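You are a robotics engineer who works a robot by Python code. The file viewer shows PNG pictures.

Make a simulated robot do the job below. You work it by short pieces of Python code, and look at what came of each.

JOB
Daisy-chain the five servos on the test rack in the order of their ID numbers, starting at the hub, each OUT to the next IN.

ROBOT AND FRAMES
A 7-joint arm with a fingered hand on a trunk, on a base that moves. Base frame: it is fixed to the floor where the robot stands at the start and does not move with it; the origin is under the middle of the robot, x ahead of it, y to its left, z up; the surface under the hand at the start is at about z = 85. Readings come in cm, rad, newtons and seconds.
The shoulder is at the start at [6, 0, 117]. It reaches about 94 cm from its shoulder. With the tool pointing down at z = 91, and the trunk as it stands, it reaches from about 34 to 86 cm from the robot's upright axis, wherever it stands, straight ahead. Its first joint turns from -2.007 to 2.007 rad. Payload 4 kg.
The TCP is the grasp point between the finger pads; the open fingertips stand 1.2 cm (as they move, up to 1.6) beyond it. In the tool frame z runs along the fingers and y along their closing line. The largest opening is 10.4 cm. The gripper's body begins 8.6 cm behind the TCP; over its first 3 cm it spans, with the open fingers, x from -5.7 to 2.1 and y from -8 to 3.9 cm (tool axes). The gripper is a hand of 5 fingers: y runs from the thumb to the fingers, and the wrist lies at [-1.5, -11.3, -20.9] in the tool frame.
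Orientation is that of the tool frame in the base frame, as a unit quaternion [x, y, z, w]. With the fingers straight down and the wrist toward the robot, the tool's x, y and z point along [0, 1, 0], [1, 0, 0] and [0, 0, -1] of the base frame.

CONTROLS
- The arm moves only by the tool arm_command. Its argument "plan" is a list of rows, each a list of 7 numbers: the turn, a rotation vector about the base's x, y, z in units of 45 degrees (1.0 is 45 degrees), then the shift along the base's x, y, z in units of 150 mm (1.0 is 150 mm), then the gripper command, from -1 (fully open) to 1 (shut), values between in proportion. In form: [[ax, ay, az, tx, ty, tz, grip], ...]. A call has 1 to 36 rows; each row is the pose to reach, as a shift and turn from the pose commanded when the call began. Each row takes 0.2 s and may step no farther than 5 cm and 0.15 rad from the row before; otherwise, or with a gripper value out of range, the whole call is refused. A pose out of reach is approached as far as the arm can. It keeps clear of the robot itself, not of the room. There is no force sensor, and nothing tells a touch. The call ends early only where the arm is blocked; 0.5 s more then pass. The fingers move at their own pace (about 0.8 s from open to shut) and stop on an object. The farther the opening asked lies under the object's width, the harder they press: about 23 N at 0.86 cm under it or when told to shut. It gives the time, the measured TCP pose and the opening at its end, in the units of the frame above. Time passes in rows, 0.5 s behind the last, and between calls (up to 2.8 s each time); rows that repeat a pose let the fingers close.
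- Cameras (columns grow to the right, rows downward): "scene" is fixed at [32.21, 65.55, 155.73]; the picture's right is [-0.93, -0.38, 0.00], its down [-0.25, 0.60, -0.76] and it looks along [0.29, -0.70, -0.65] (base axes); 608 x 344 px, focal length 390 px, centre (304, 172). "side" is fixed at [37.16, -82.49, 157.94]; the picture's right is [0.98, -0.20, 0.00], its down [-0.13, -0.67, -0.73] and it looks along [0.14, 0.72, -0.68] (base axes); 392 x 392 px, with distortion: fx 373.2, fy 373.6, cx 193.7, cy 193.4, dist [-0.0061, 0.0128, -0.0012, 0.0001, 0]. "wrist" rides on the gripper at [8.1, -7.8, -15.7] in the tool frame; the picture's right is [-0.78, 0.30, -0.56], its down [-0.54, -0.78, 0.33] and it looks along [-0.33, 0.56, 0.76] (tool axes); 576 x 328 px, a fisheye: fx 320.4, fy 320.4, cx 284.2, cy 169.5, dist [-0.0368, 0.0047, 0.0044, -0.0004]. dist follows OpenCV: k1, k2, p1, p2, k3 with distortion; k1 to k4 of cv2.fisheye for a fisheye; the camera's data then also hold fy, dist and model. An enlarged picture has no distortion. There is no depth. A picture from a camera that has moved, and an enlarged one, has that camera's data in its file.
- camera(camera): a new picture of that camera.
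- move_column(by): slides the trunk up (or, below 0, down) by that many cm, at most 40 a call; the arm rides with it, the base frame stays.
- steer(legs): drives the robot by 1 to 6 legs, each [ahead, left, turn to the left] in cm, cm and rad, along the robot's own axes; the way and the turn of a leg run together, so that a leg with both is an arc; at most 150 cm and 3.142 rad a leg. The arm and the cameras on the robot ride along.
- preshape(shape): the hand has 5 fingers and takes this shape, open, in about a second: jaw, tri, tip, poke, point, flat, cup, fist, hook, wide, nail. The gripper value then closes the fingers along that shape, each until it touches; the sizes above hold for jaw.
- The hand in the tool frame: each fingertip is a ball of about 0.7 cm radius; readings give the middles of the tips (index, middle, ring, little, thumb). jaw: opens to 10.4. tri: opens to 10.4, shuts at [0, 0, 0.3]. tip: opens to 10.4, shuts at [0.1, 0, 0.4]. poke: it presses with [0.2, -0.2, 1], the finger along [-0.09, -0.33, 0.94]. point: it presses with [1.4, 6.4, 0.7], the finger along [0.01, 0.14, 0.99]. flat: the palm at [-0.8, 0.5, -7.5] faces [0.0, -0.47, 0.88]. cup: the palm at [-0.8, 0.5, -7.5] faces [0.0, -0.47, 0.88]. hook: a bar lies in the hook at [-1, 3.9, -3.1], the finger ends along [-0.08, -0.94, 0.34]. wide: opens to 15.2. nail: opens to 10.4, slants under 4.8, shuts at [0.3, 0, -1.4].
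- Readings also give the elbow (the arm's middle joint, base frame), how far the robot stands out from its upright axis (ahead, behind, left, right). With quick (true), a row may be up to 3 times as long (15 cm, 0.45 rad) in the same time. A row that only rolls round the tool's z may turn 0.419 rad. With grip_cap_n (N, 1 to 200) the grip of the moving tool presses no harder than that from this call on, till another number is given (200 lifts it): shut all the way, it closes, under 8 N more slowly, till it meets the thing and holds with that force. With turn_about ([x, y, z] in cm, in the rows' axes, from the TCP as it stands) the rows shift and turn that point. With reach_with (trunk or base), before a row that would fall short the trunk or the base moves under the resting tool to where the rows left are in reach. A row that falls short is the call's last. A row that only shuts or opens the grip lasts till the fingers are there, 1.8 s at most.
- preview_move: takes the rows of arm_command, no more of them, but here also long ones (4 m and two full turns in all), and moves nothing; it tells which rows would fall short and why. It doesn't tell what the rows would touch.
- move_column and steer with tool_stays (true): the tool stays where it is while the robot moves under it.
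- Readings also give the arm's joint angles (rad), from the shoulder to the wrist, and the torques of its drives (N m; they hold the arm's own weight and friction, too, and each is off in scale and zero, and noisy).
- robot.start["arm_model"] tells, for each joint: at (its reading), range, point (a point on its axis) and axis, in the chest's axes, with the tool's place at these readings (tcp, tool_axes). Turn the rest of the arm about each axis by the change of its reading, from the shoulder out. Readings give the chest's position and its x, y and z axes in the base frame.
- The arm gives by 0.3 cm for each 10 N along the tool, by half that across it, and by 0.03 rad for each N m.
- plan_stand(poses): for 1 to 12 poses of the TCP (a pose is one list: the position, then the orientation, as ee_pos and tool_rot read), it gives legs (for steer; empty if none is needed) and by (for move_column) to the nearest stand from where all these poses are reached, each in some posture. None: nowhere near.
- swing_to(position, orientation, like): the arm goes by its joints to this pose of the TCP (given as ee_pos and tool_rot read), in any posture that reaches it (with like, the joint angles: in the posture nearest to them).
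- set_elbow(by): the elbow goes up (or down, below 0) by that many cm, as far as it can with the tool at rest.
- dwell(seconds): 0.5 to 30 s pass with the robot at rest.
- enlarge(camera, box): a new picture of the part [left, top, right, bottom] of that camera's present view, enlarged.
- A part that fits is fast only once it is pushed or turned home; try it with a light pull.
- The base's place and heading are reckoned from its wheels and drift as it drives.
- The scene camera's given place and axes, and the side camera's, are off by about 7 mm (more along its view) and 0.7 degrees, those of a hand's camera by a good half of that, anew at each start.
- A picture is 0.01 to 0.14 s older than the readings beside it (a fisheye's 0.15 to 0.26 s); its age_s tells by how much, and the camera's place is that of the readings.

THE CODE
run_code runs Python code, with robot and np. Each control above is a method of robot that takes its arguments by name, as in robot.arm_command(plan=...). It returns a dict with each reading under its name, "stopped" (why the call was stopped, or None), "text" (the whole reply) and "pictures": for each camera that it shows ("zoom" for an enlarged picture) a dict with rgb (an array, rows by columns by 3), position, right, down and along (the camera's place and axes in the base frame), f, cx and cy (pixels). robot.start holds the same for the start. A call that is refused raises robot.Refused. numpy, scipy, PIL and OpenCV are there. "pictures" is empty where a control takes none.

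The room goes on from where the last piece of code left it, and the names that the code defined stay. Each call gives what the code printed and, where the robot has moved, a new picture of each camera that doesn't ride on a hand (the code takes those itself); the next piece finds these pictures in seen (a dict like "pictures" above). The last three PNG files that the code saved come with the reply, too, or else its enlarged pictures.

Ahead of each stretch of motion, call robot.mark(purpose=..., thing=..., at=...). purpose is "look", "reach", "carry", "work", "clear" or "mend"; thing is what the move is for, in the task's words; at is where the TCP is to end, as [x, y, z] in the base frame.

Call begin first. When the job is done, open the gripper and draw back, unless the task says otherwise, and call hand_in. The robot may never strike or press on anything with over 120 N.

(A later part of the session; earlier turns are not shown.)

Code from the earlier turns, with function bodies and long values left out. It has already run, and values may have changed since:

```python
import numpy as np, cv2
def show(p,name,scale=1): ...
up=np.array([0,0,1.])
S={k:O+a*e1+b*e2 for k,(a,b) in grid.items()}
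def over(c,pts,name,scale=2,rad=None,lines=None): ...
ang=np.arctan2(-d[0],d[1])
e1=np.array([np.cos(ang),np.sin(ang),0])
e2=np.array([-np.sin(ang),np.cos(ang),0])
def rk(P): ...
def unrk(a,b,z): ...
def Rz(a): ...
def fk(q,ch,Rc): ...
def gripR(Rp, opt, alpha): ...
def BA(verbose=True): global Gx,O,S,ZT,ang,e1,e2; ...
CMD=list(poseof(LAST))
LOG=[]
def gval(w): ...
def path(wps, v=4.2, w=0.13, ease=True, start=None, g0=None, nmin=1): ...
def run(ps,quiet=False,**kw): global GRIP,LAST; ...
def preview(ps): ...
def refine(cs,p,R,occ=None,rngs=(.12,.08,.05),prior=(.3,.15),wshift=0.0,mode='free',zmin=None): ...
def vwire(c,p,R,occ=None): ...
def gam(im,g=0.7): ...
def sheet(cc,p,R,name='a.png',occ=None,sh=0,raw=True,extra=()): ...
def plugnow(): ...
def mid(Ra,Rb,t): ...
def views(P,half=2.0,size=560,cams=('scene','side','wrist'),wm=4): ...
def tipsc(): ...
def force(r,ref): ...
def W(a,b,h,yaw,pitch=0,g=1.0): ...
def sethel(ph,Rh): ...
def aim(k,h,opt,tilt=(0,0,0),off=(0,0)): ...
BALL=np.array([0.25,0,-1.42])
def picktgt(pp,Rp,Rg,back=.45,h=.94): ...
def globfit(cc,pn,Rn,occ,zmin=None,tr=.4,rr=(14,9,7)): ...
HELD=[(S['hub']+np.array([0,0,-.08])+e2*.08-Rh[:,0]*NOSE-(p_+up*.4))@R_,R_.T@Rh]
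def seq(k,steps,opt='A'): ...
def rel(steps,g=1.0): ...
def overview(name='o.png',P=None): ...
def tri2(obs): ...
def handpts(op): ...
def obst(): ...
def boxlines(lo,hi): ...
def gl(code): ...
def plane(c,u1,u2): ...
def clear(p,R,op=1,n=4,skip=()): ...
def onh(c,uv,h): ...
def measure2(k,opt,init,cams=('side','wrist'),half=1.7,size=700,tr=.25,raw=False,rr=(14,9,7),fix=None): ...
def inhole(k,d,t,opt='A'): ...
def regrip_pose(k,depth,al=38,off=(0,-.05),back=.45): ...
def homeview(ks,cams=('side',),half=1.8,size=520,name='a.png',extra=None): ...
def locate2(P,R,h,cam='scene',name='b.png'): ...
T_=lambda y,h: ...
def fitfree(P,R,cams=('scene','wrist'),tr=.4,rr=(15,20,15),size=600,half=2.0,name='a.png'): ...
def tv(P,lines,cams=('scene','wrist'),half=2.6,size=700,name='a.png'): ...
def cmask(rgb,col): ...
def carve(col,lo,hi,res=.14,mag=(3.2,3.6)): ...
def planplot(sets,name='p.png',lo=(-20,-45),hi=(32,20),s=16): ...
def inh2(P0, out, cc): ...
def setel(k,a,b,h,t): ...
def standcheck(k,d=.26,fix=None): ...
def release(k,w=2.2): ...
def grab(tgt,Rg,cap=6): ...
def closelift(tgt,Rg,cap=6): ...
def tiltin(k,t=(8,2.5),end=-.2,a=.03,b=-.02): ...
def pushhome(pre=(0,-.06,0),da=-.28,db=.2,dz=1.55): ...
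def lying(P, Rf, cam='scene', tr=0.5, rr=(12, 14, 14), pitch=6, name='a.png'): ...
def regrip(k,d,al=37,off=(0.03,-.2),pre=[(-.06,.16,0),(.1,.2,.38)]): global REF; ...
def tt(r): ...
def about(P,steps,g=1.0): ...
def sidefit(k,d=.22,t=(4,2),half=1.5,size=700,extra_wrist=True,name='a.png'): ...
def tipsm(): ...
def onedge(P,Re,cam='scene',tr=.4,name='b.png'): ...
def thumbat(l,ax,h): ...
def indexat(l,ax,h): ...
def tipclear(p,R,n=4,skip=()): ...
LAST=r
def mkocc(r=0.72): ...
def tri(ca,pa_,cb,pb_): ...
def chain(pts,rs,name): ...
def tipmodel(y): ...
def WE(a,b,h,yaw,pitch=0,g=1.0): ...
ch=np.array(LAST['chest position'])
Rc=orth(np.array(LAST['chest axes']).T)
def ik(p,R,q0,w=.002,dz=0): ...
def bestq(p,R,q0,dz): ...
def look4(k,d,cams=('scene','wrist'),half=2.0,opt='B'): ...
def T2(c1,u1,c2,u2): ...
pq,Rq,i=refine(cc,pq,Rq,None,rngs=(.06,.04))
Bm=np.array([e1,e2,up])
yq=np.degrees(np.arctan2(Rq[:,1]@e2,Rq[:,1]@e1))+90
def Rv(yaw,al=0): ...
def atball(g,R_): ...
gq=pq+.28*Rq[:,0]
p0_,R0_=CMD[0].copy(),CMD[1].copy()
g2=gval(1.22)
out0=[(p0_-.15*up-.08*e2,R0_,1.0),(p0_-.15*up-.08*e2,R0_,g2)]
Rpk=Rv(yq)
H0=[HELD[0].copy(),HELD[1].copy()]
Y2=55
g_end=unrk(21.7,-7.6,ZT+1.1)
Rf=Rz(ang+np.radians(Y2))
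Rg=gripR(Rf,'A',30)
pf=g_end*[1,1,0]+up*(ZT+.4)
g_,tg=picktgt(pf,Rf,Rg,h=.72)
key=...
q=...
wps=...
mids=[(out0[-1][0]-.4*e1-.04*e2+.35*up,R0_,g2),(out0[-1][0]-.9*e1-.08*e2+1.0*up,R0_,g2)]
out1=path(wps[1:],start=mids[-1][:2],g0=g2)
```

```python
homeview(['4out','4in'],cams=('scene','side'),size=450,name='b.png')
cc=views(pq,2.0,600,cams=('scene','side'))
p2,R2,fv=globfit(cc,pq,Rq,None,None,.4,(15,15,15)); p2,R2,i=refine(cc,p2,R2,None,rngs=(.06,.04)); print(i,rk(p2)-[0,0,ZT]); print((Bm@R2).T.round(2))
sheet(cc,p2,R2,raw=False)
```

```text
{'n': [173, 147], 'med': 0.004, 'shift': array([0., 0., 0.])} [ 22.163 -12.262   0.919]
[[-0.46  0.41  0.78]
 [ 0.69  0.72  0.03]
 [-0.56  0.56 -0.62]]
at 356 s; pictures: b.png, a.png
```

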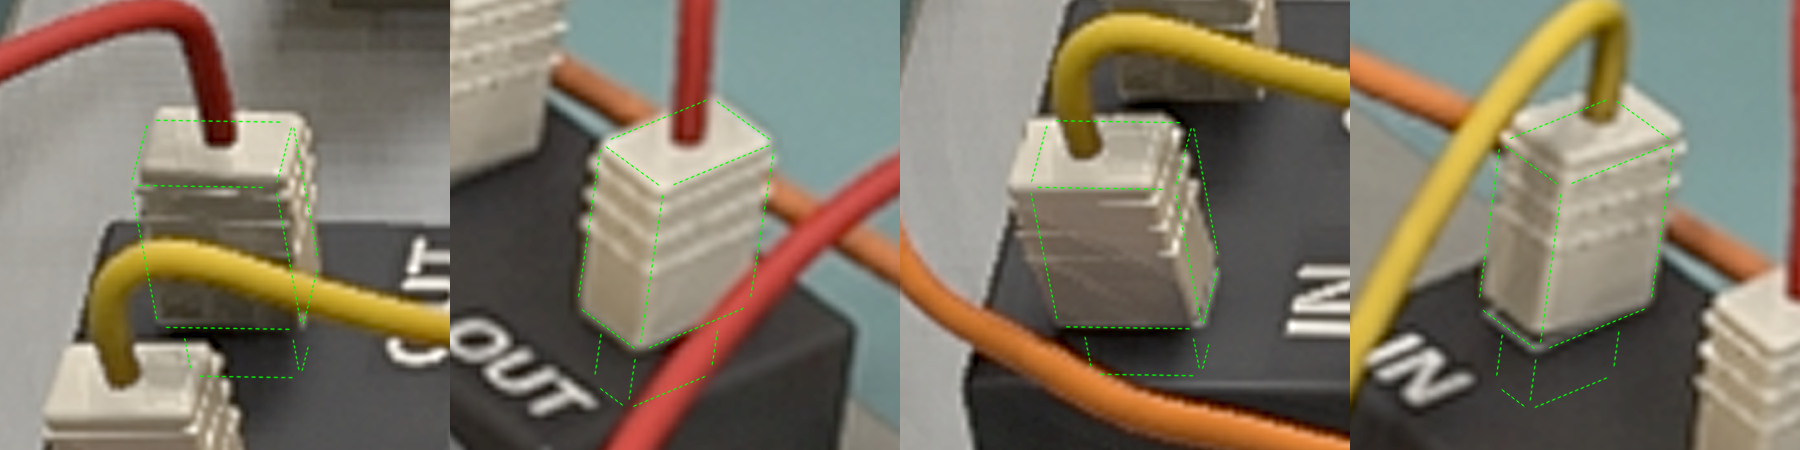

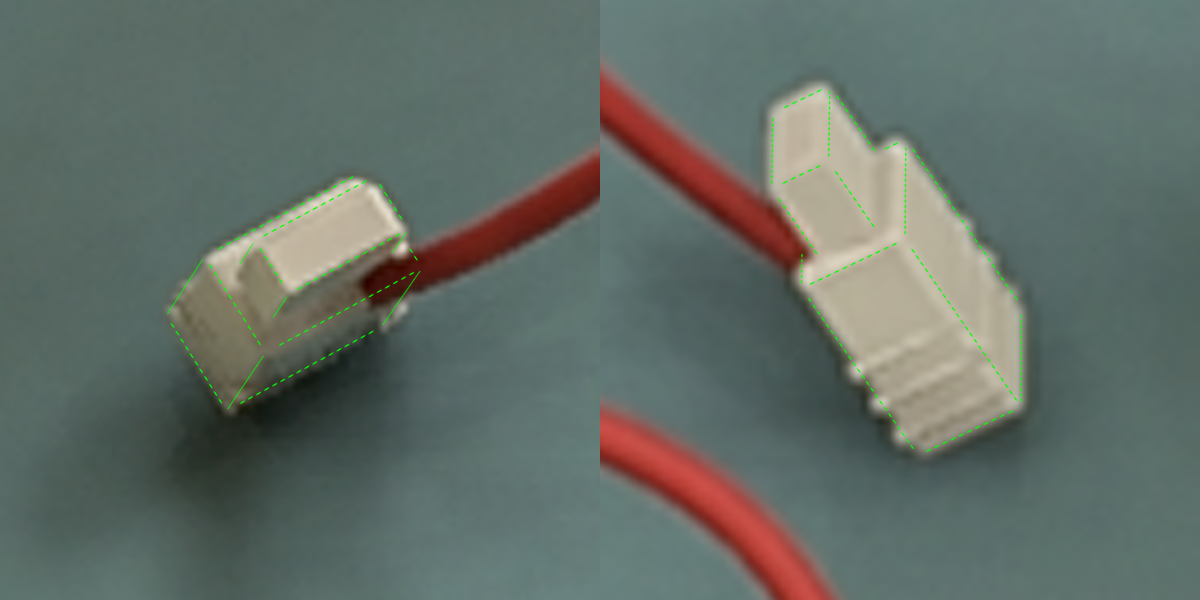

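```python
pq,Rq=p2,R2
yq=np.degrees(np.arctan2(Rq[:,1]@e2,Rq[:,1]@e1))+90; Rpk=Rv(yq); gq=pq+.25*Rq[:,0]; print(yq,rk(gq)-[0,0,ZT])
tq=atball(gq,Rpk)
robot.mark(purpose='reach',thing='free plug of the last red cable',at=[float(x) for x in tq])
r=robot.preshape(shape='nail'); LAST=r; LOG.append(r); GRIP=-1.0; print(r['gripper_width'],r['fingertips'])
g2=gval(2.3)
ps=path([(tq+up*4.2-.3*e1,Rpk,gval(2.6)),(tq+up*1.7-.25*up,Rpk,g2)],v=2.6)
print(len(ps)); preview(ps)
r=run(ps)
```

```text
136.25135477780873 [ 22.047 -12.159   1.115]
9.53 [[-0.03, 5.72, 0.25], [-0.94, -0.27, -4.75], [-2.43, -0.72, -5.5], [-3.67, -0.93, -6.24], [-0.02, -5.92, 0.1]]
5
every row is in reach
fingertips at the last pose, as now bent (base frame): [[92.0, 19.9, 85.9], [90.6, 14.0, 90.9], [91.9, 13.0, 91.7], [93.0, 12.3, 92.4], [87.6, 9.1, 86.1]]
t 358.8 tcp [ 22.309 -12.375  86.08 ] err [ 0.082 -0.043 -0.041] rot [-0.11  0.02 -0.15] w 2.66 tips [0.17, 2.04, -1.35] [0.22, -2.24, -1.45] 
 q [-0.12, 1.651, -1.347, 0.737, 2.121, 1.314, -1.585] tau [-0.63, -29.5, -5.32, -0.51, 0.99, 0.07, 0.0] elbow [-12.  -1. 115.]
["joints allow a turn about the tool's z of: [2.443, -0.349]"]
at 359 s; pictures: scene, side
```

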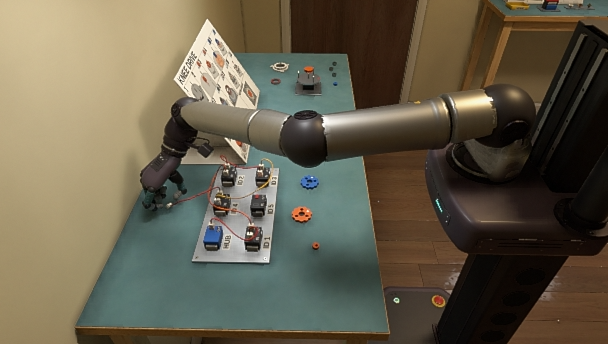

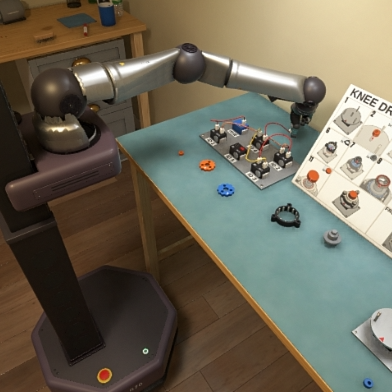

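```python
cc=views(pq+up*.9,3.2,600,cams=('scene','side','wrist'),wm=3.2); T=tipsc()[[0,4]]
show(np.hstack([over(dict(c,rgb=gam(c['rgb'])),T,None,1,.72,vwire(c,pq,Rq,None)) for c in cc]),'a.png')
print('cmd',((tipsc()[[0,4]]-gq)@Rpk).round(2).tolist(),'meas',((tipsm()[[0,4]]-gq)@Rpk).round(2).tolist())
```

```text
cmd [[-0.08, 2.04, -1.38], [-0.03, -2.24, -1.48]] meas [[-0.17, 2.07, -1.33], [-0.11, -2.21, -1.44]]
at 359 s; pictures: a.png
```

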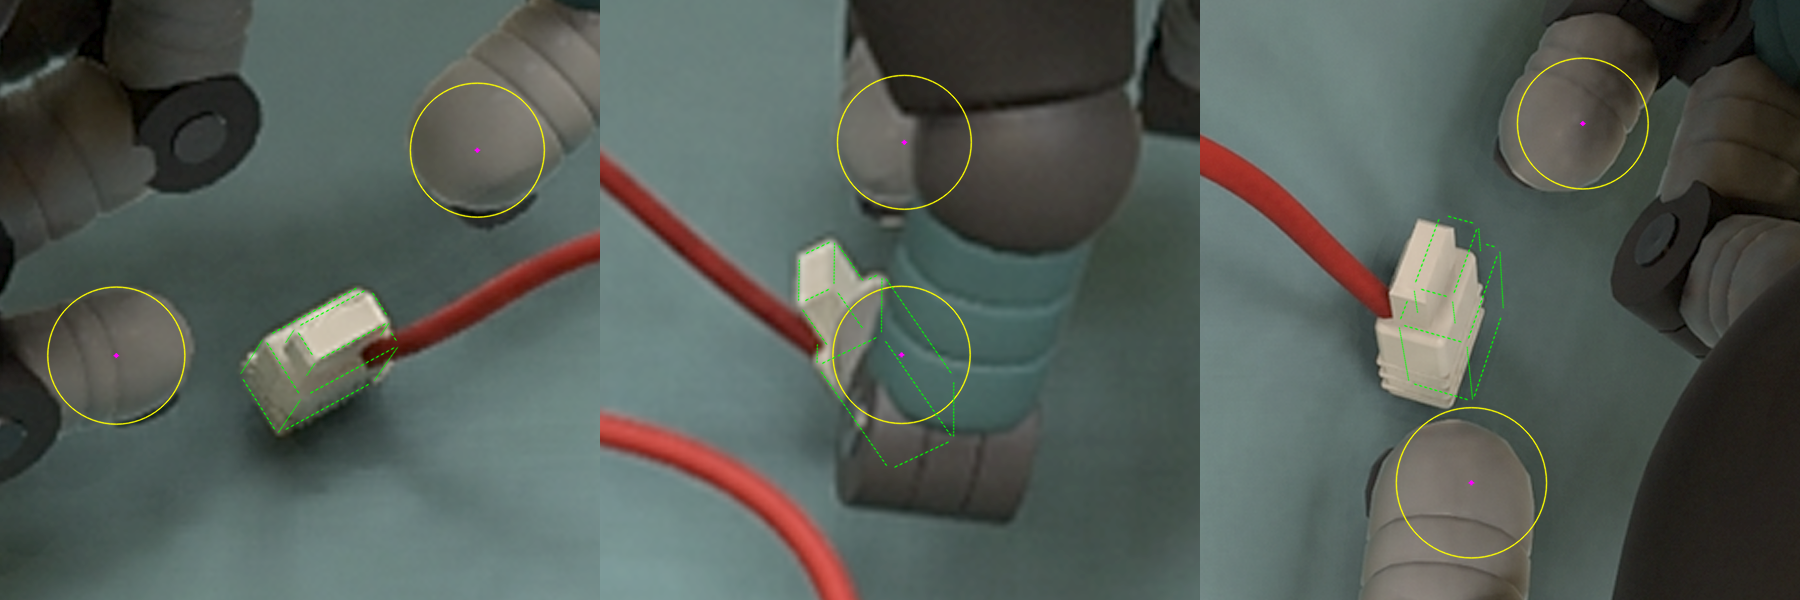

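```python
tq2=tq+Rpk@np.array([.04,.06,0])
ps=[(tq2+up*.6,Rpk,g2),(tq2+up*.03,Rpk,gval(2.0)),(tq2,Rpk,gval(2.0)),(tq2,Rpk,1.0),(tq2+up*.3,Rpk,1.0),(tq2+up*1.1,Rpk,1.0),(tq2+up*2.2-.3*e1,Rpk,1.0),(tq2+up*3.3-.8*e1,Rpk,1.0),(tq2+up*4.0-1.3*e1+.3*e2,Rpk,1.0)]
robot.mark(purpose='carry',thing='free plug of the last red cable, to lay it flat',at=[float(x) for x in ps[-1][0]])
HELD[0]=(pq-tq2)@Rpk; HELD[1]=Rpk.T@Rq
r=run(ps,grip_cap_n=8)
```

```text
t 362.0 tcp [ 20.868 -12.024  88.79 ] err [-0.072 -0.063  0.119] rot [-0.13 -0.09 -0.15] w 0.66 tips [0.4, 0.94, -1.28] [0.37, -1.3, -1.42] 
 q [-0.183, 1.6, -1.36, 0.864, 2.115, 1.374, -1.616] tau [-0.91, -29.78, -6.31, -0.51, 0.86, 0.22, 0.03] elbow [-13.   0. 116.]
["joints allow a turn about the tool's z of: [2.443, -0.524]"]
at 362 s; pictures: scene, side
```

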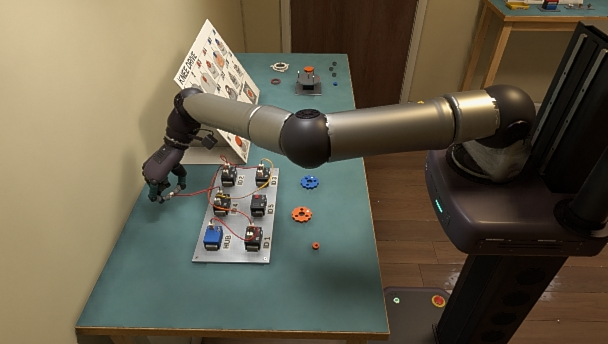

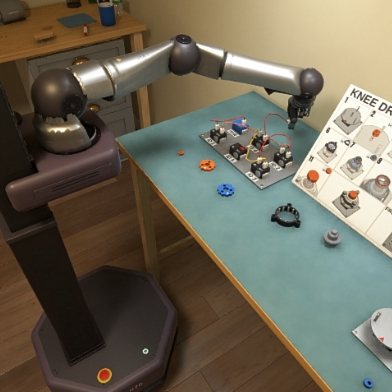

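```python
pn,Rn=plugnow()
cc=views(pn,4,600,cams=('scene','side','wrist'),wm=2.6); T=tipsc()[[0,4]]
show(np.hstack([over(dict(c,rgb=gam(c['rgb'])),(),None,1,None,vwire(c,pn,Rn,mkocc())) for c in cc]),'a.png')
overview(P=unrk(15,-12,ZT+4))
```

```text
at 362 s; pictures: a.png, o.png
```

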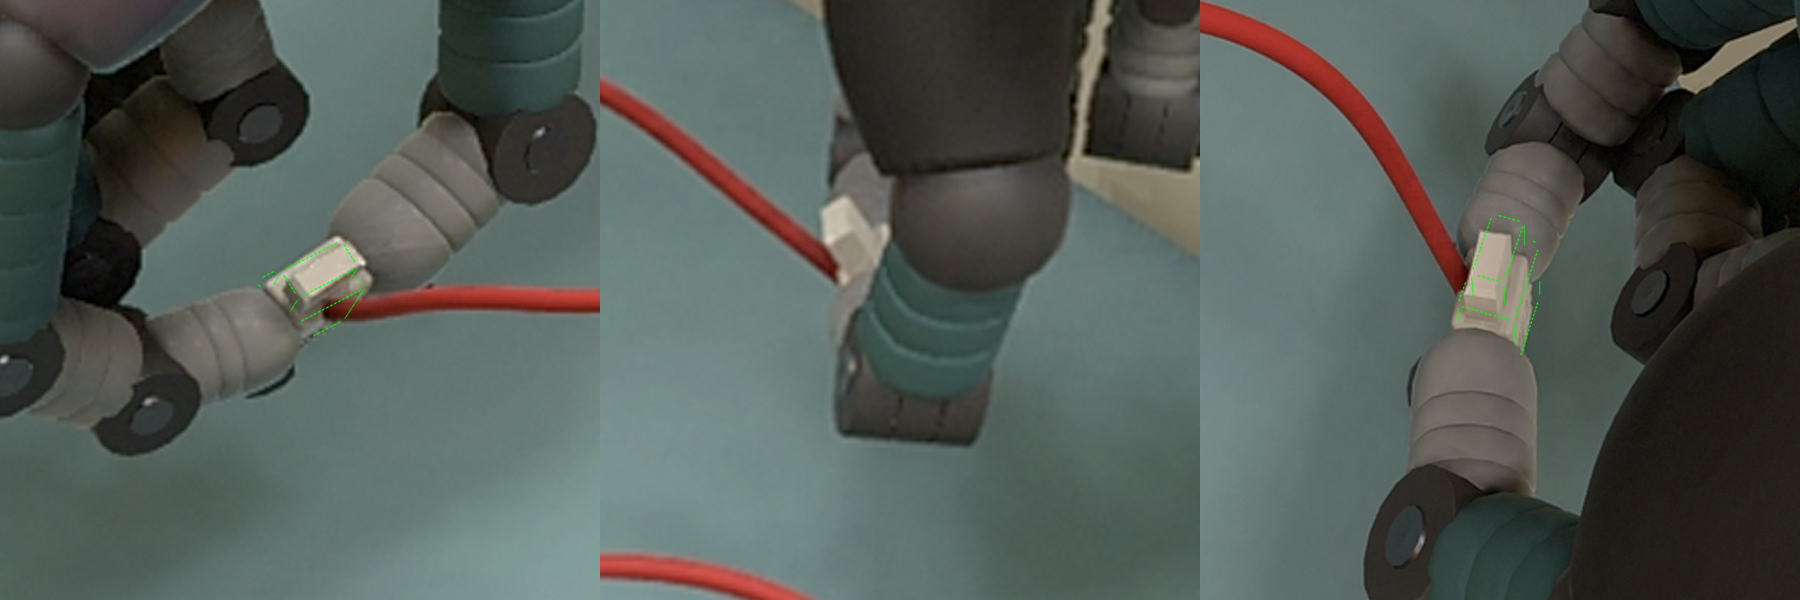

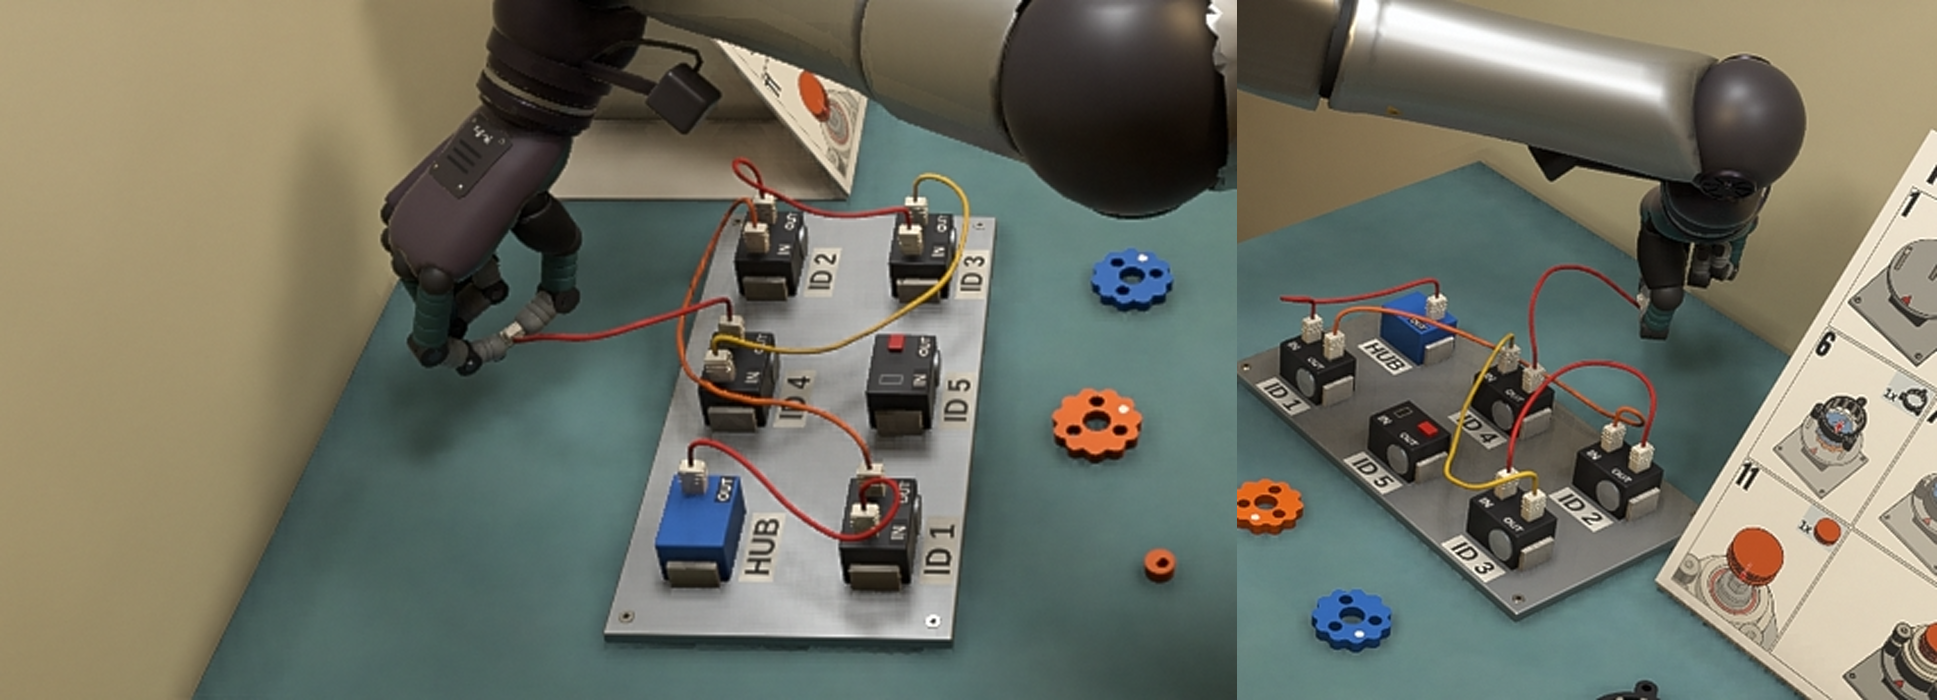

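```python
cc=views(pn,2.0,620,cams=('scene','side','wrist'),wm=4.5)
occ=mkocc()
ph,Rh,fv=globfit(cc[:2],pn,Rn,occ,None,.3,(12,12,12)); ph,Rh,i=refine(cc,ph,Rh,occ,rngs=(.1,.06,.04),wshift=.06); print(i,rk(ph)-[0,0,ZT]); print((Bm@Rh).T.round(2))
sheet(cc,ph,Rh,occ=occ,sh=i['shift'],raw=True)
G=carve('red',(8,-16,3),(22,-7,13),res=.1,mag=(4,4.5))
for a_ in np.arange(8,22,.7):
    m=(G[:,0]>=a_)&(G[:,0]<a_+.25)
    if m.any():
        X=unrk(0,0,ZT)+G[m].mean(0)@Bm; print(G[m].mean(0).round(2),G[m].std(0).round(2),'plug frame',((X-ph)@Rh).round(2))
```

```text
{'n': [83, 12, 124], 'med': 0.005, 'shift': array([-0.045, -0.295, -0.016])} [ 20.704 -11.924   5.048]
[[-0.45  0.45  0.77]
 [ 0.65  0.75 -0.06]
 [-0.61  0.48 -0.63]]
[  8.85 -12.93   6.67] [0.05 0.27 0.59] plug frame [ 6.12 -8.6   5.72]
[  9.55 -12.71   7.05] [0.05 1.46 1.19] plug frame [ 6.2  -8.    5.16]
[ 10.25 -11.71   7.59] [0.05 1.62 1.29] plug frame [ 6.75 -6.82  4.87]
[ 10.95 -11.81   7.21] [0.05 2.04 1.61] plug frame [ 6.1  -6.41  4.63]
[ 11.65 -11.75   6.96] [0.05 2.25 1.8 ] plug frame [ 5.62 -5.9   4.39]
[ 12.35 -11.41   6.95] [0.05 2.43 1.91] plug frame [ 5.45 -5.18  4.14]
[ 13.05 -11.01   6.99] [0.05 2.58 2.04] plug frame [ 5.34 -4.43  3.87]
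[ 13.75 -11.35   6.44] [0.05 2.73 2.17] plug frame [ 4.46 -4.19  3.64]
[ 14.45 -11.72   5.92] [0.05 2.74 2.22] plug frame [ 3.57 -3.98  3.36]
[ 15.15 -11.59   5.77] [0.05 2.77 2.34] plug frame [ 3.2  -3.42  3.09]
[ 15.85 -11.96   5.29] [0.05 2.68 2.37] plug frame [ 2.35 -3.22  2.79]
[ 16.55 -12.08   5.06] [0.05 2.64 2.47] plug frame [ 1.81 -2.83  2.46]
[17.26 -8.97  7.96] [0.05 0.15 0.09] plug frame [ 5.12 -0.2   1.67]
[17.95 -9.44  7.48] [0.05 0.18 0.11] plug frame [ 4.23 -0.07  1.33]
[ 18.65 -10.     6.86] [0.05 0.24 0.14] plug frame [3.18 0.   1.03]
[ 19.35 -10.57   6.15] [0.05 0.21 0.13] plug frame [2.07 0.08 0.78]
[ 20.04 -11.21   5.49] [0.05 0.12 0.1 ] plug frame [0.97 0.08 0.47]
at 362 s; pictures: a.png
```

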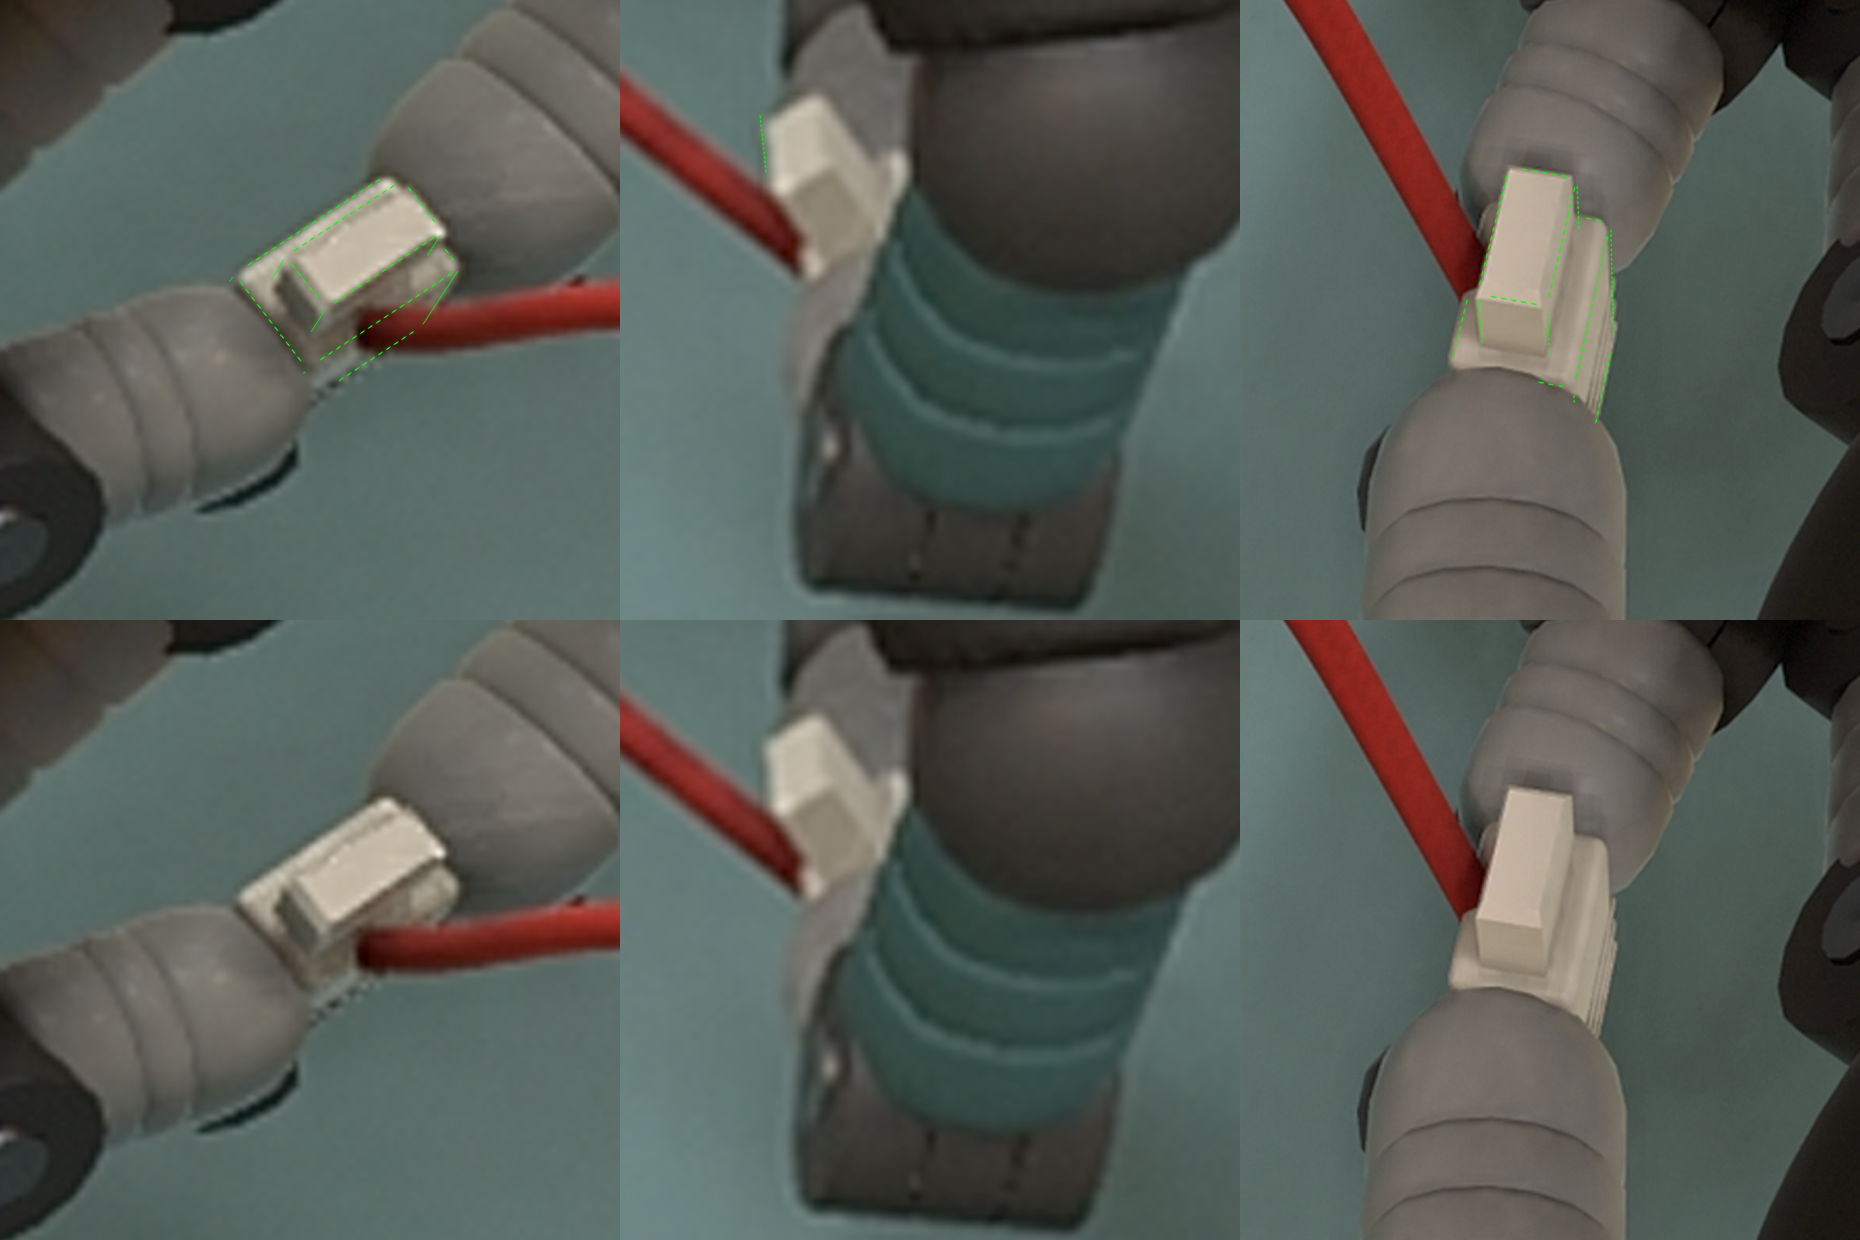

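```python
sethel(ph,Rh); REF=LAST
A4=S['4out']+up*1.61
def plugat(a,b,h,R_=None,g=1.0):
    R_=CMD[1] if R_ is None else R_
    return (unrk(a,b,ZT+h)-R_@HELD[0],R_,g)
def span(p,R):
    pp_=p+R@HELD[0]; Rp_=R@HELD[1]; d=A4-(pp_-.8*Rp_[:,0]); return round(float(np.linalg.norm(d)),2),(d@Rp_).round(1)
wps=[plugat(19.6,-12.3,11),plugat(16.5,-13,18.3)]
for w_ in wps: print(span(*w_[:2]),clear(*w_[:2],0,3))
ps=path(wps,v=3); preview(ps)
robot.mark(purpose='mend',thing='cord folded back along the free red plug',at=[float(x) for x in ps[-1][0]])
r=run(ps,grip_cap_n=10); print(force(LAST,REF))
```

```text
(12.1, array([ 0.8, -7.2,  9.7])) [(6.19, 'wall', 'little'), (6.43, 'poster', 'wrist'), (9.08, 'p4out', 'thumb')]
(14.69, array([-5.9, -4.2, 12.8])) [(9.29, 'wall', 'little'), (9.47, 'poster', 'palm2'), (13.51, 'p4out', 'thumb')]
every row is in reach
fingertips at the last pose, as now bent (base frame): [[85.0, 12.9, 103.3], [85.7, 11.3, 107.8], [87.2, 10.5, 108.5], [88.2, 10.0, 109.0], [84.3, 10.8, 103.5]]
t 363.7 tcp [ 16.781 -13.161 102.09 ] err [ 0.044 -0.124  0.166] rot [-0.13 -0.09 -0.15] w 0.62 tips [0.34, 0.9, -1.3] [0.37, -1.3, -1.42] 
 q [-0.272, 1.391, -1.475, 1.098, 2.012, 1.6, -1.621] tau [-0.24, -27.79, -8.09, -1.45, 0.89, 0.18, 0.05] elbow [-14.   3. 123.]
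["joints allow a turn about the tool's z of: [2.967, -0.873]"]
[-3.   1.7  2.5]
at 364 s; pictures: scene, side
```

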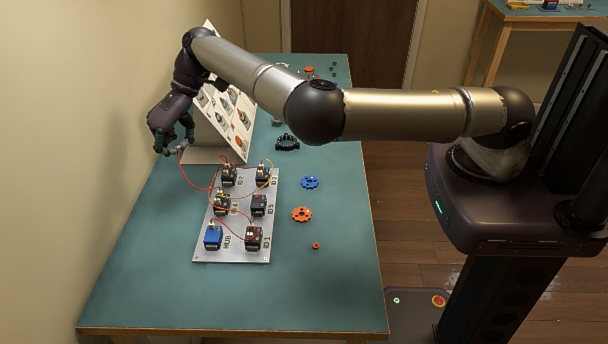

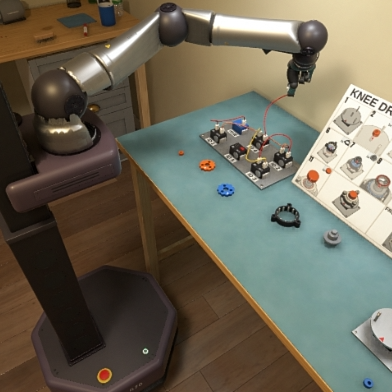

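```python
pn,Rn=plugnow()
cc=views(pn-up*.5,4,600,cams=('scene','side','wrist'),wm=2.6)
show(np.hstack([over(dict(c,rgb=gam(c['rgb'])),(),None,1,None,vwire(c,pn,Rn,mkocc())) for c in cc]),'a.png')
overview(P=unrk(13,-12,ZT+10))
```

```text
at 364 s; pictures: a.png, o.png
```

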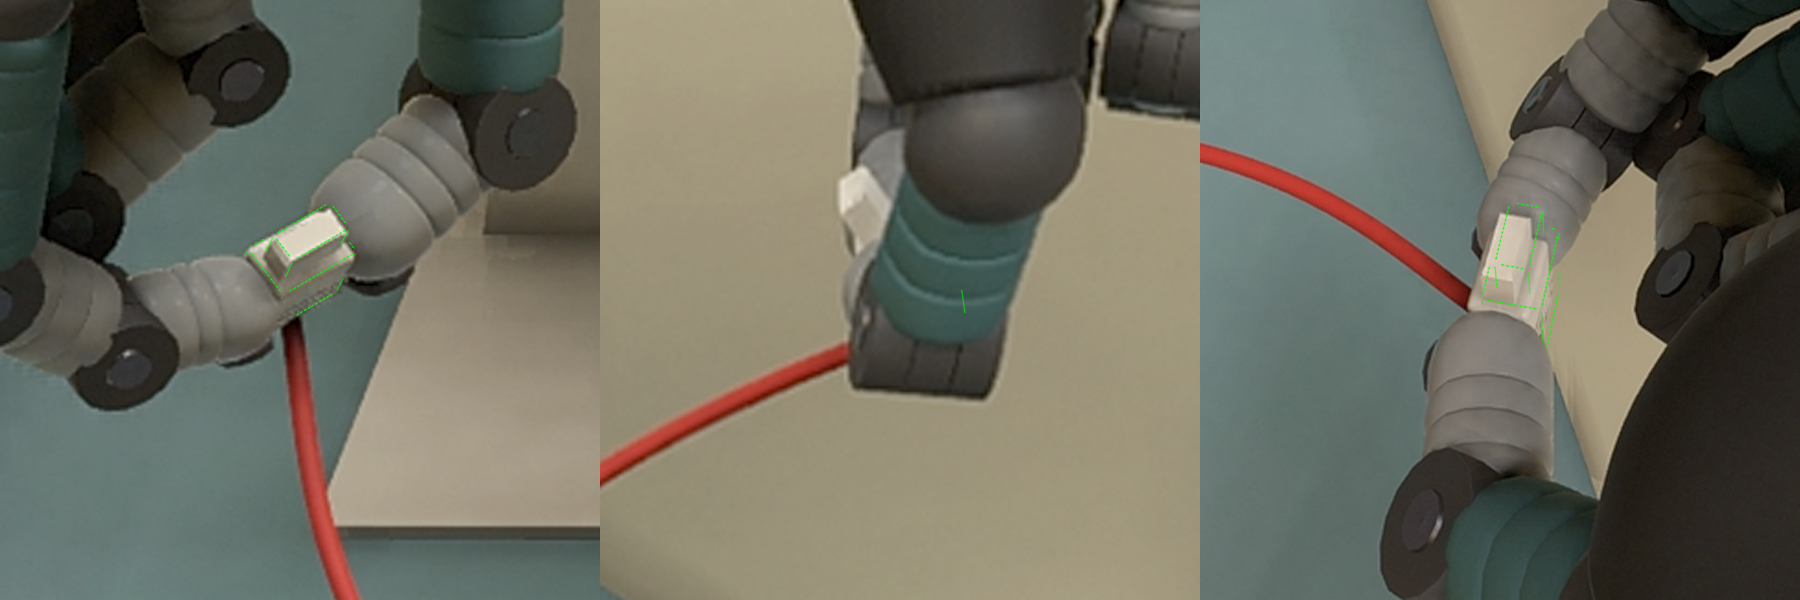

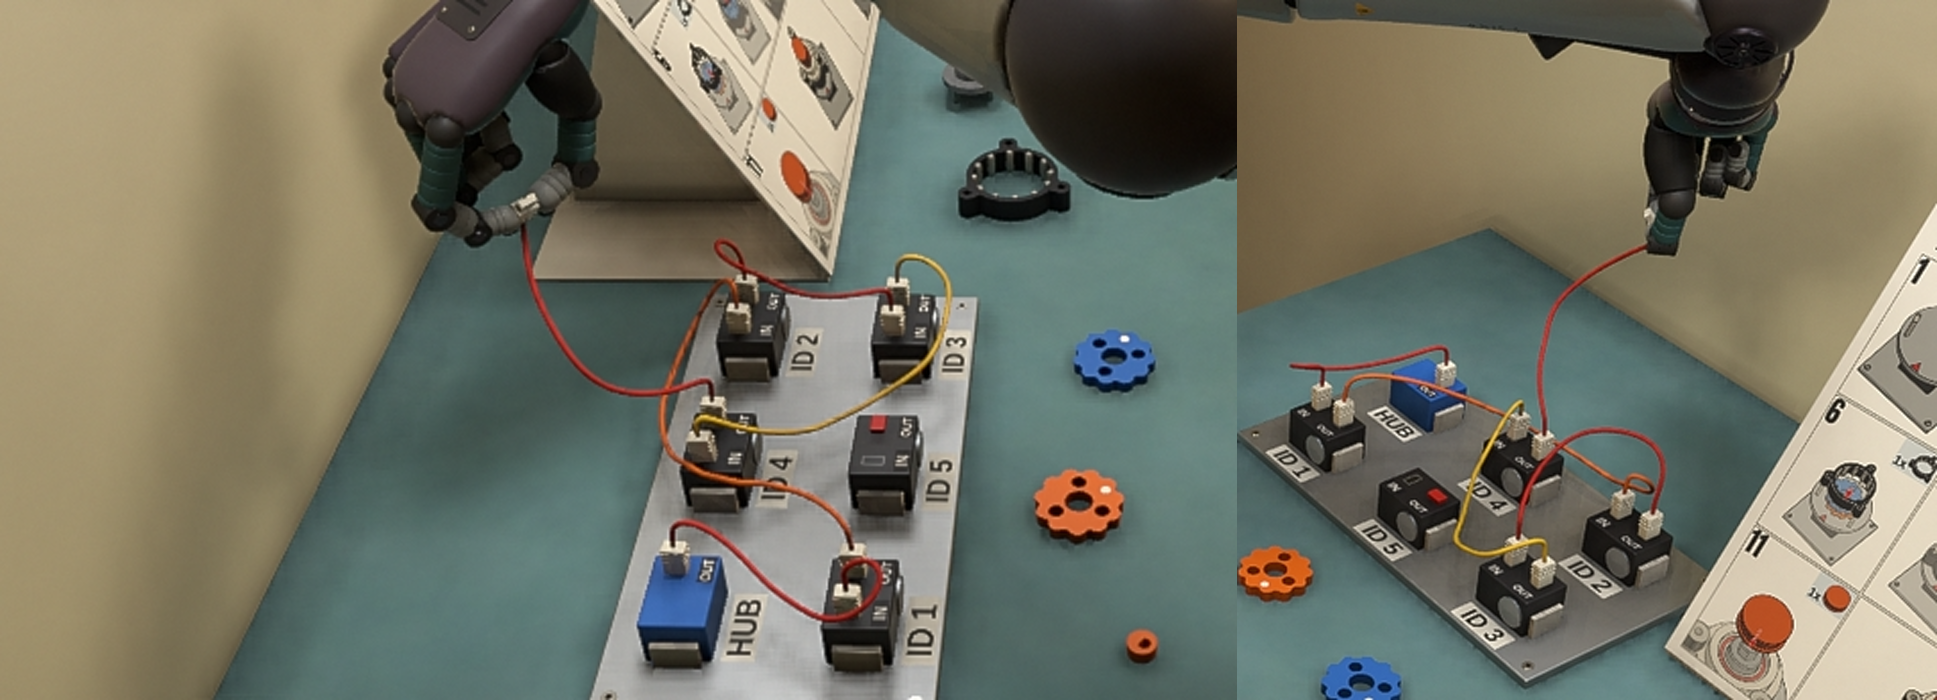

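```python
from scipy.sparse.csgraph import dijkstra
from scipy.spatial import cKDTree
def trace(G,P0,P1,r=.35,step=1.5):
    t=cKDTree(G); M=t.sparse_distance_matrix(t,r,output_type='coo_matrix').tocsr()
    i0=t.query(P0)[1]; d,pr=dijkstra(M,indices=i0,return_predecessors=True); ok=np.isfinite(d)
    i1=np.where(ok)[0][np.linalg.norm(G[ok]-P1,axis=1).argmin()]; L=[i1]
    while L[-1]!=i0: L.append(pr[L[-1]])
    L=L[::-1]; out=[]; nxt=0
    for i in L:
        if d[i]>=nxt or i==L[-1]: out.append(G[t.query_ball_point(G[i],.4)].mean(0)); nxt=d[i]+step
    return np.array(out),d[i1]
rear=rk(pn-.8*Rn[:,0])-[0,0,ZT]; print(rear)
G=carve('red',(8,-16,5),(19,-4,19),res=.1,mag=(2.6,3.4))
C,ln=trace(G,rear,np.array([9,-13.1,5.3])); print(C.round(1),ln)
Go=carve('orange',(-1,-23,2),(16,0,10),res=.12,mag=(2.6,3.2)); Co,ln=trace(Go,np.array([0,-2.6,5.3]),np.array([9,-21,5.3]),r=.9); print(Co.round(1),ln)
Gy=carve('yellow',(-6,-26,2),(11,-8,11),res=.12,mag=(2.6,3.2)); Cy,ln=trace(Gy,np.array([9,-10.5,5.3]),np.array([0,-23.6,5.3]),r=.9); print(Cy.round(1),ln)
```

```text
[ 16.859 -13.36   17.682]
[[ 16.5 -12.1  16.6]
 [ 16.2 -11.2  15.8]
 [ 15.6 -10.   14.7]
 [ 14.8  -9.1  13.6]
 [ 13.9  -8.5  12.4]
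 [ 12.9  -8.3  11.1]
 [ 11.9  -9.    9.9]
 [ 10.9  -9.9   8.9]
 [ 10.  -10.9   8.3]
 [  9.2 -12.2   7.6]
 [  8.9 -13.1   6.3]
 [  8.9 -13.1   6. ]] 16.84394402181899
[[ 0.  -2.5  5.9]
 [ 0.7 -2.9  7.3]
 [ 2.4 -4.3  7.5]
 [ 3.8 -5.1  7.1]
 [ 5.5 -6.1  6.5]
 [ 7.1 -7.1  5.6]
 [ 8.6 -8.3  4.8]
 [ 9.  -8.7  4.6]] 12.464149227475987
[[  9.2 -10.2   6.2]
 [  7.7 -10.7   6.1]
 [  6.3 -11.2   5.2]
 [  4.7 -11.9   4.3]
 [  3.5 -12.6   3.9]
 [  1.9 -14.1   3.6]] 9.207247248886503
at 364 s; pictures: 1956_zoom.png, 1960_zoom.png, 1961_zoom.png
```

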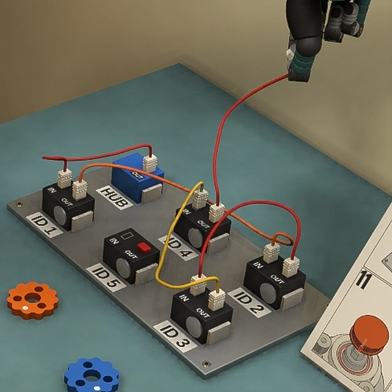

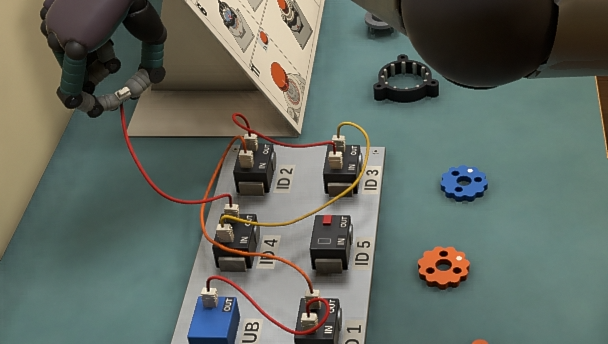

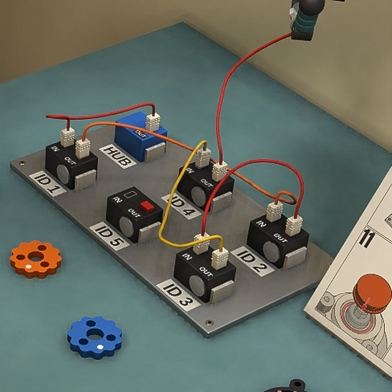

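```python
wps=[plugat(18.6,-10.2,18.2,Rv(105)),plugat(21,-7.3,14.8,Rv(70)),plugat(23.3,-6.0,9.5,Rv(58)),plugat(24,-5.8,4.0,Rv(58))]
for w_ in wps: print(span(*w_[:2]),clear(*w_[:2],0,3))
ps=path(wps,v=2.6,w=.12); preview(ps); print(len(ps),[span(*p_[:2])[0] for p_ in ps])
robot.mark(purpose='carry',thing='free plug of the last red cable, to lay it flat',at=[float(x) for x in ps[-1][0]])
r=run(ps)
```

```text
(15.86, array([-9.5, -9.2,  8.7])) [(8.06, 'wall', 'ring'), (12.74, 'poster', 'palm2'), (13.78, 'p4in', 'thumb')]
(15.72, array([-12.8,  -9.2,  -0.6])) [(6.06, 'wall', 'index'), (12.56, 'phub', 'thumb'), (12.76, 'p4in', 'thumb')]
(15.94, array([-11.2,  -8.8,  -7.2])) [(4.1, 'wall', 'index'), (8.59, 'table', 'nails'), (11.14, 'phub', 'thumb')]
(16.36, array([ -7.3,  -9.6, -11. ])) [(3.09, 'table', 'nails'), (3.4, 'wall', 'index'), (8.97, 'plate', 'thumb')]
every row is in reach
fingertips at the last pose, as now bent (base frame): [[90.2, 21.2, 89.0], [88.9, 20.3, 93.6], [88.4, 18.7, 94.3], [88.1, 17.6, 94.8], [88.0, 21.6, 89.2]]
16 [14.81, 15.03, 15.27, 15.53, 15.81, 16.03, 16.06, 15.97, 15.84, 15.74, 15.73, 15.83, 15.94, 16.02, 16.22, 16.36]
t 367.3 tcp [24.037 -6.189 87.73 ] err [ 0.025 -0.15   0.106] rot [-0.23  0.1   0.04] w 0.66 tips [0.34, 0.87, -1.42] [0.37, -1.3, -1.42] 
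 q [-0.585, 1.74, -1.604, 1.004, 1.63, 0.867, 0.168] tau [-0.54, -26.92, -8.56, 1.32, -0.07, -0.54, -0.01] elbow [-18.  13. 111.]
["joints allow a turn about the tool's z of: [0.873, -1.745]"]
at 367 s; pictures: scene, side
```

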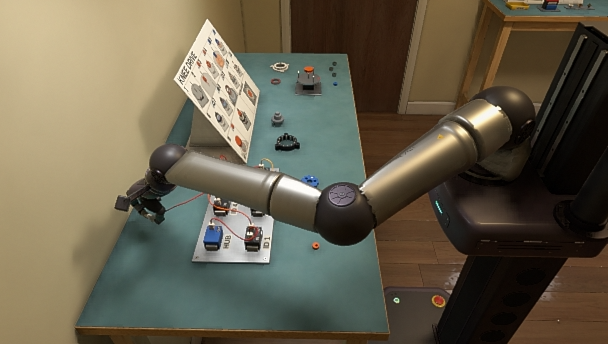

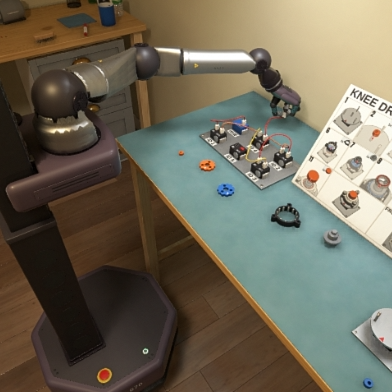

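```python
pn,Rn=plugnow()
cc=views(pn-up*.5,4,600,cams=('scene','side','wrist'),wm=2.6)
show(np.hstack([over(dict(c,rgb=gam(c['rgb'])),(),None,1,None,vwire(c,pn,Rn,mkocc())) for c in cc]),'a.png')
overview(P=unrk(15,-10,ZT+5))
rear=rk(pn-.8*Rn[:,0])-[0,0,ZT]; print(rear)
G=carve('red',(8,-16,1),(25,0,11),res=.1,mag=(2.6,3.4))
C,ln=trace(G,rear,np.array([9,-13.1,5.3])); print(C.round(1),ln)
```

```text
[23.721 -6.225  3.382]
[[ 20.4  -7.    4.8]
 [ 19.1  -7.2   5.4]
 [ 17.8  -7.5   6. ]
 [ 16.2  -7.9   6.5]
 [ 14.7  -8.5   6.9]
 [ 13.3  -9.4   7.1]
 [ 12.  -10.2   7.4]] 9.971496734043553
at 367 s; pictures: a.png, o.png
```

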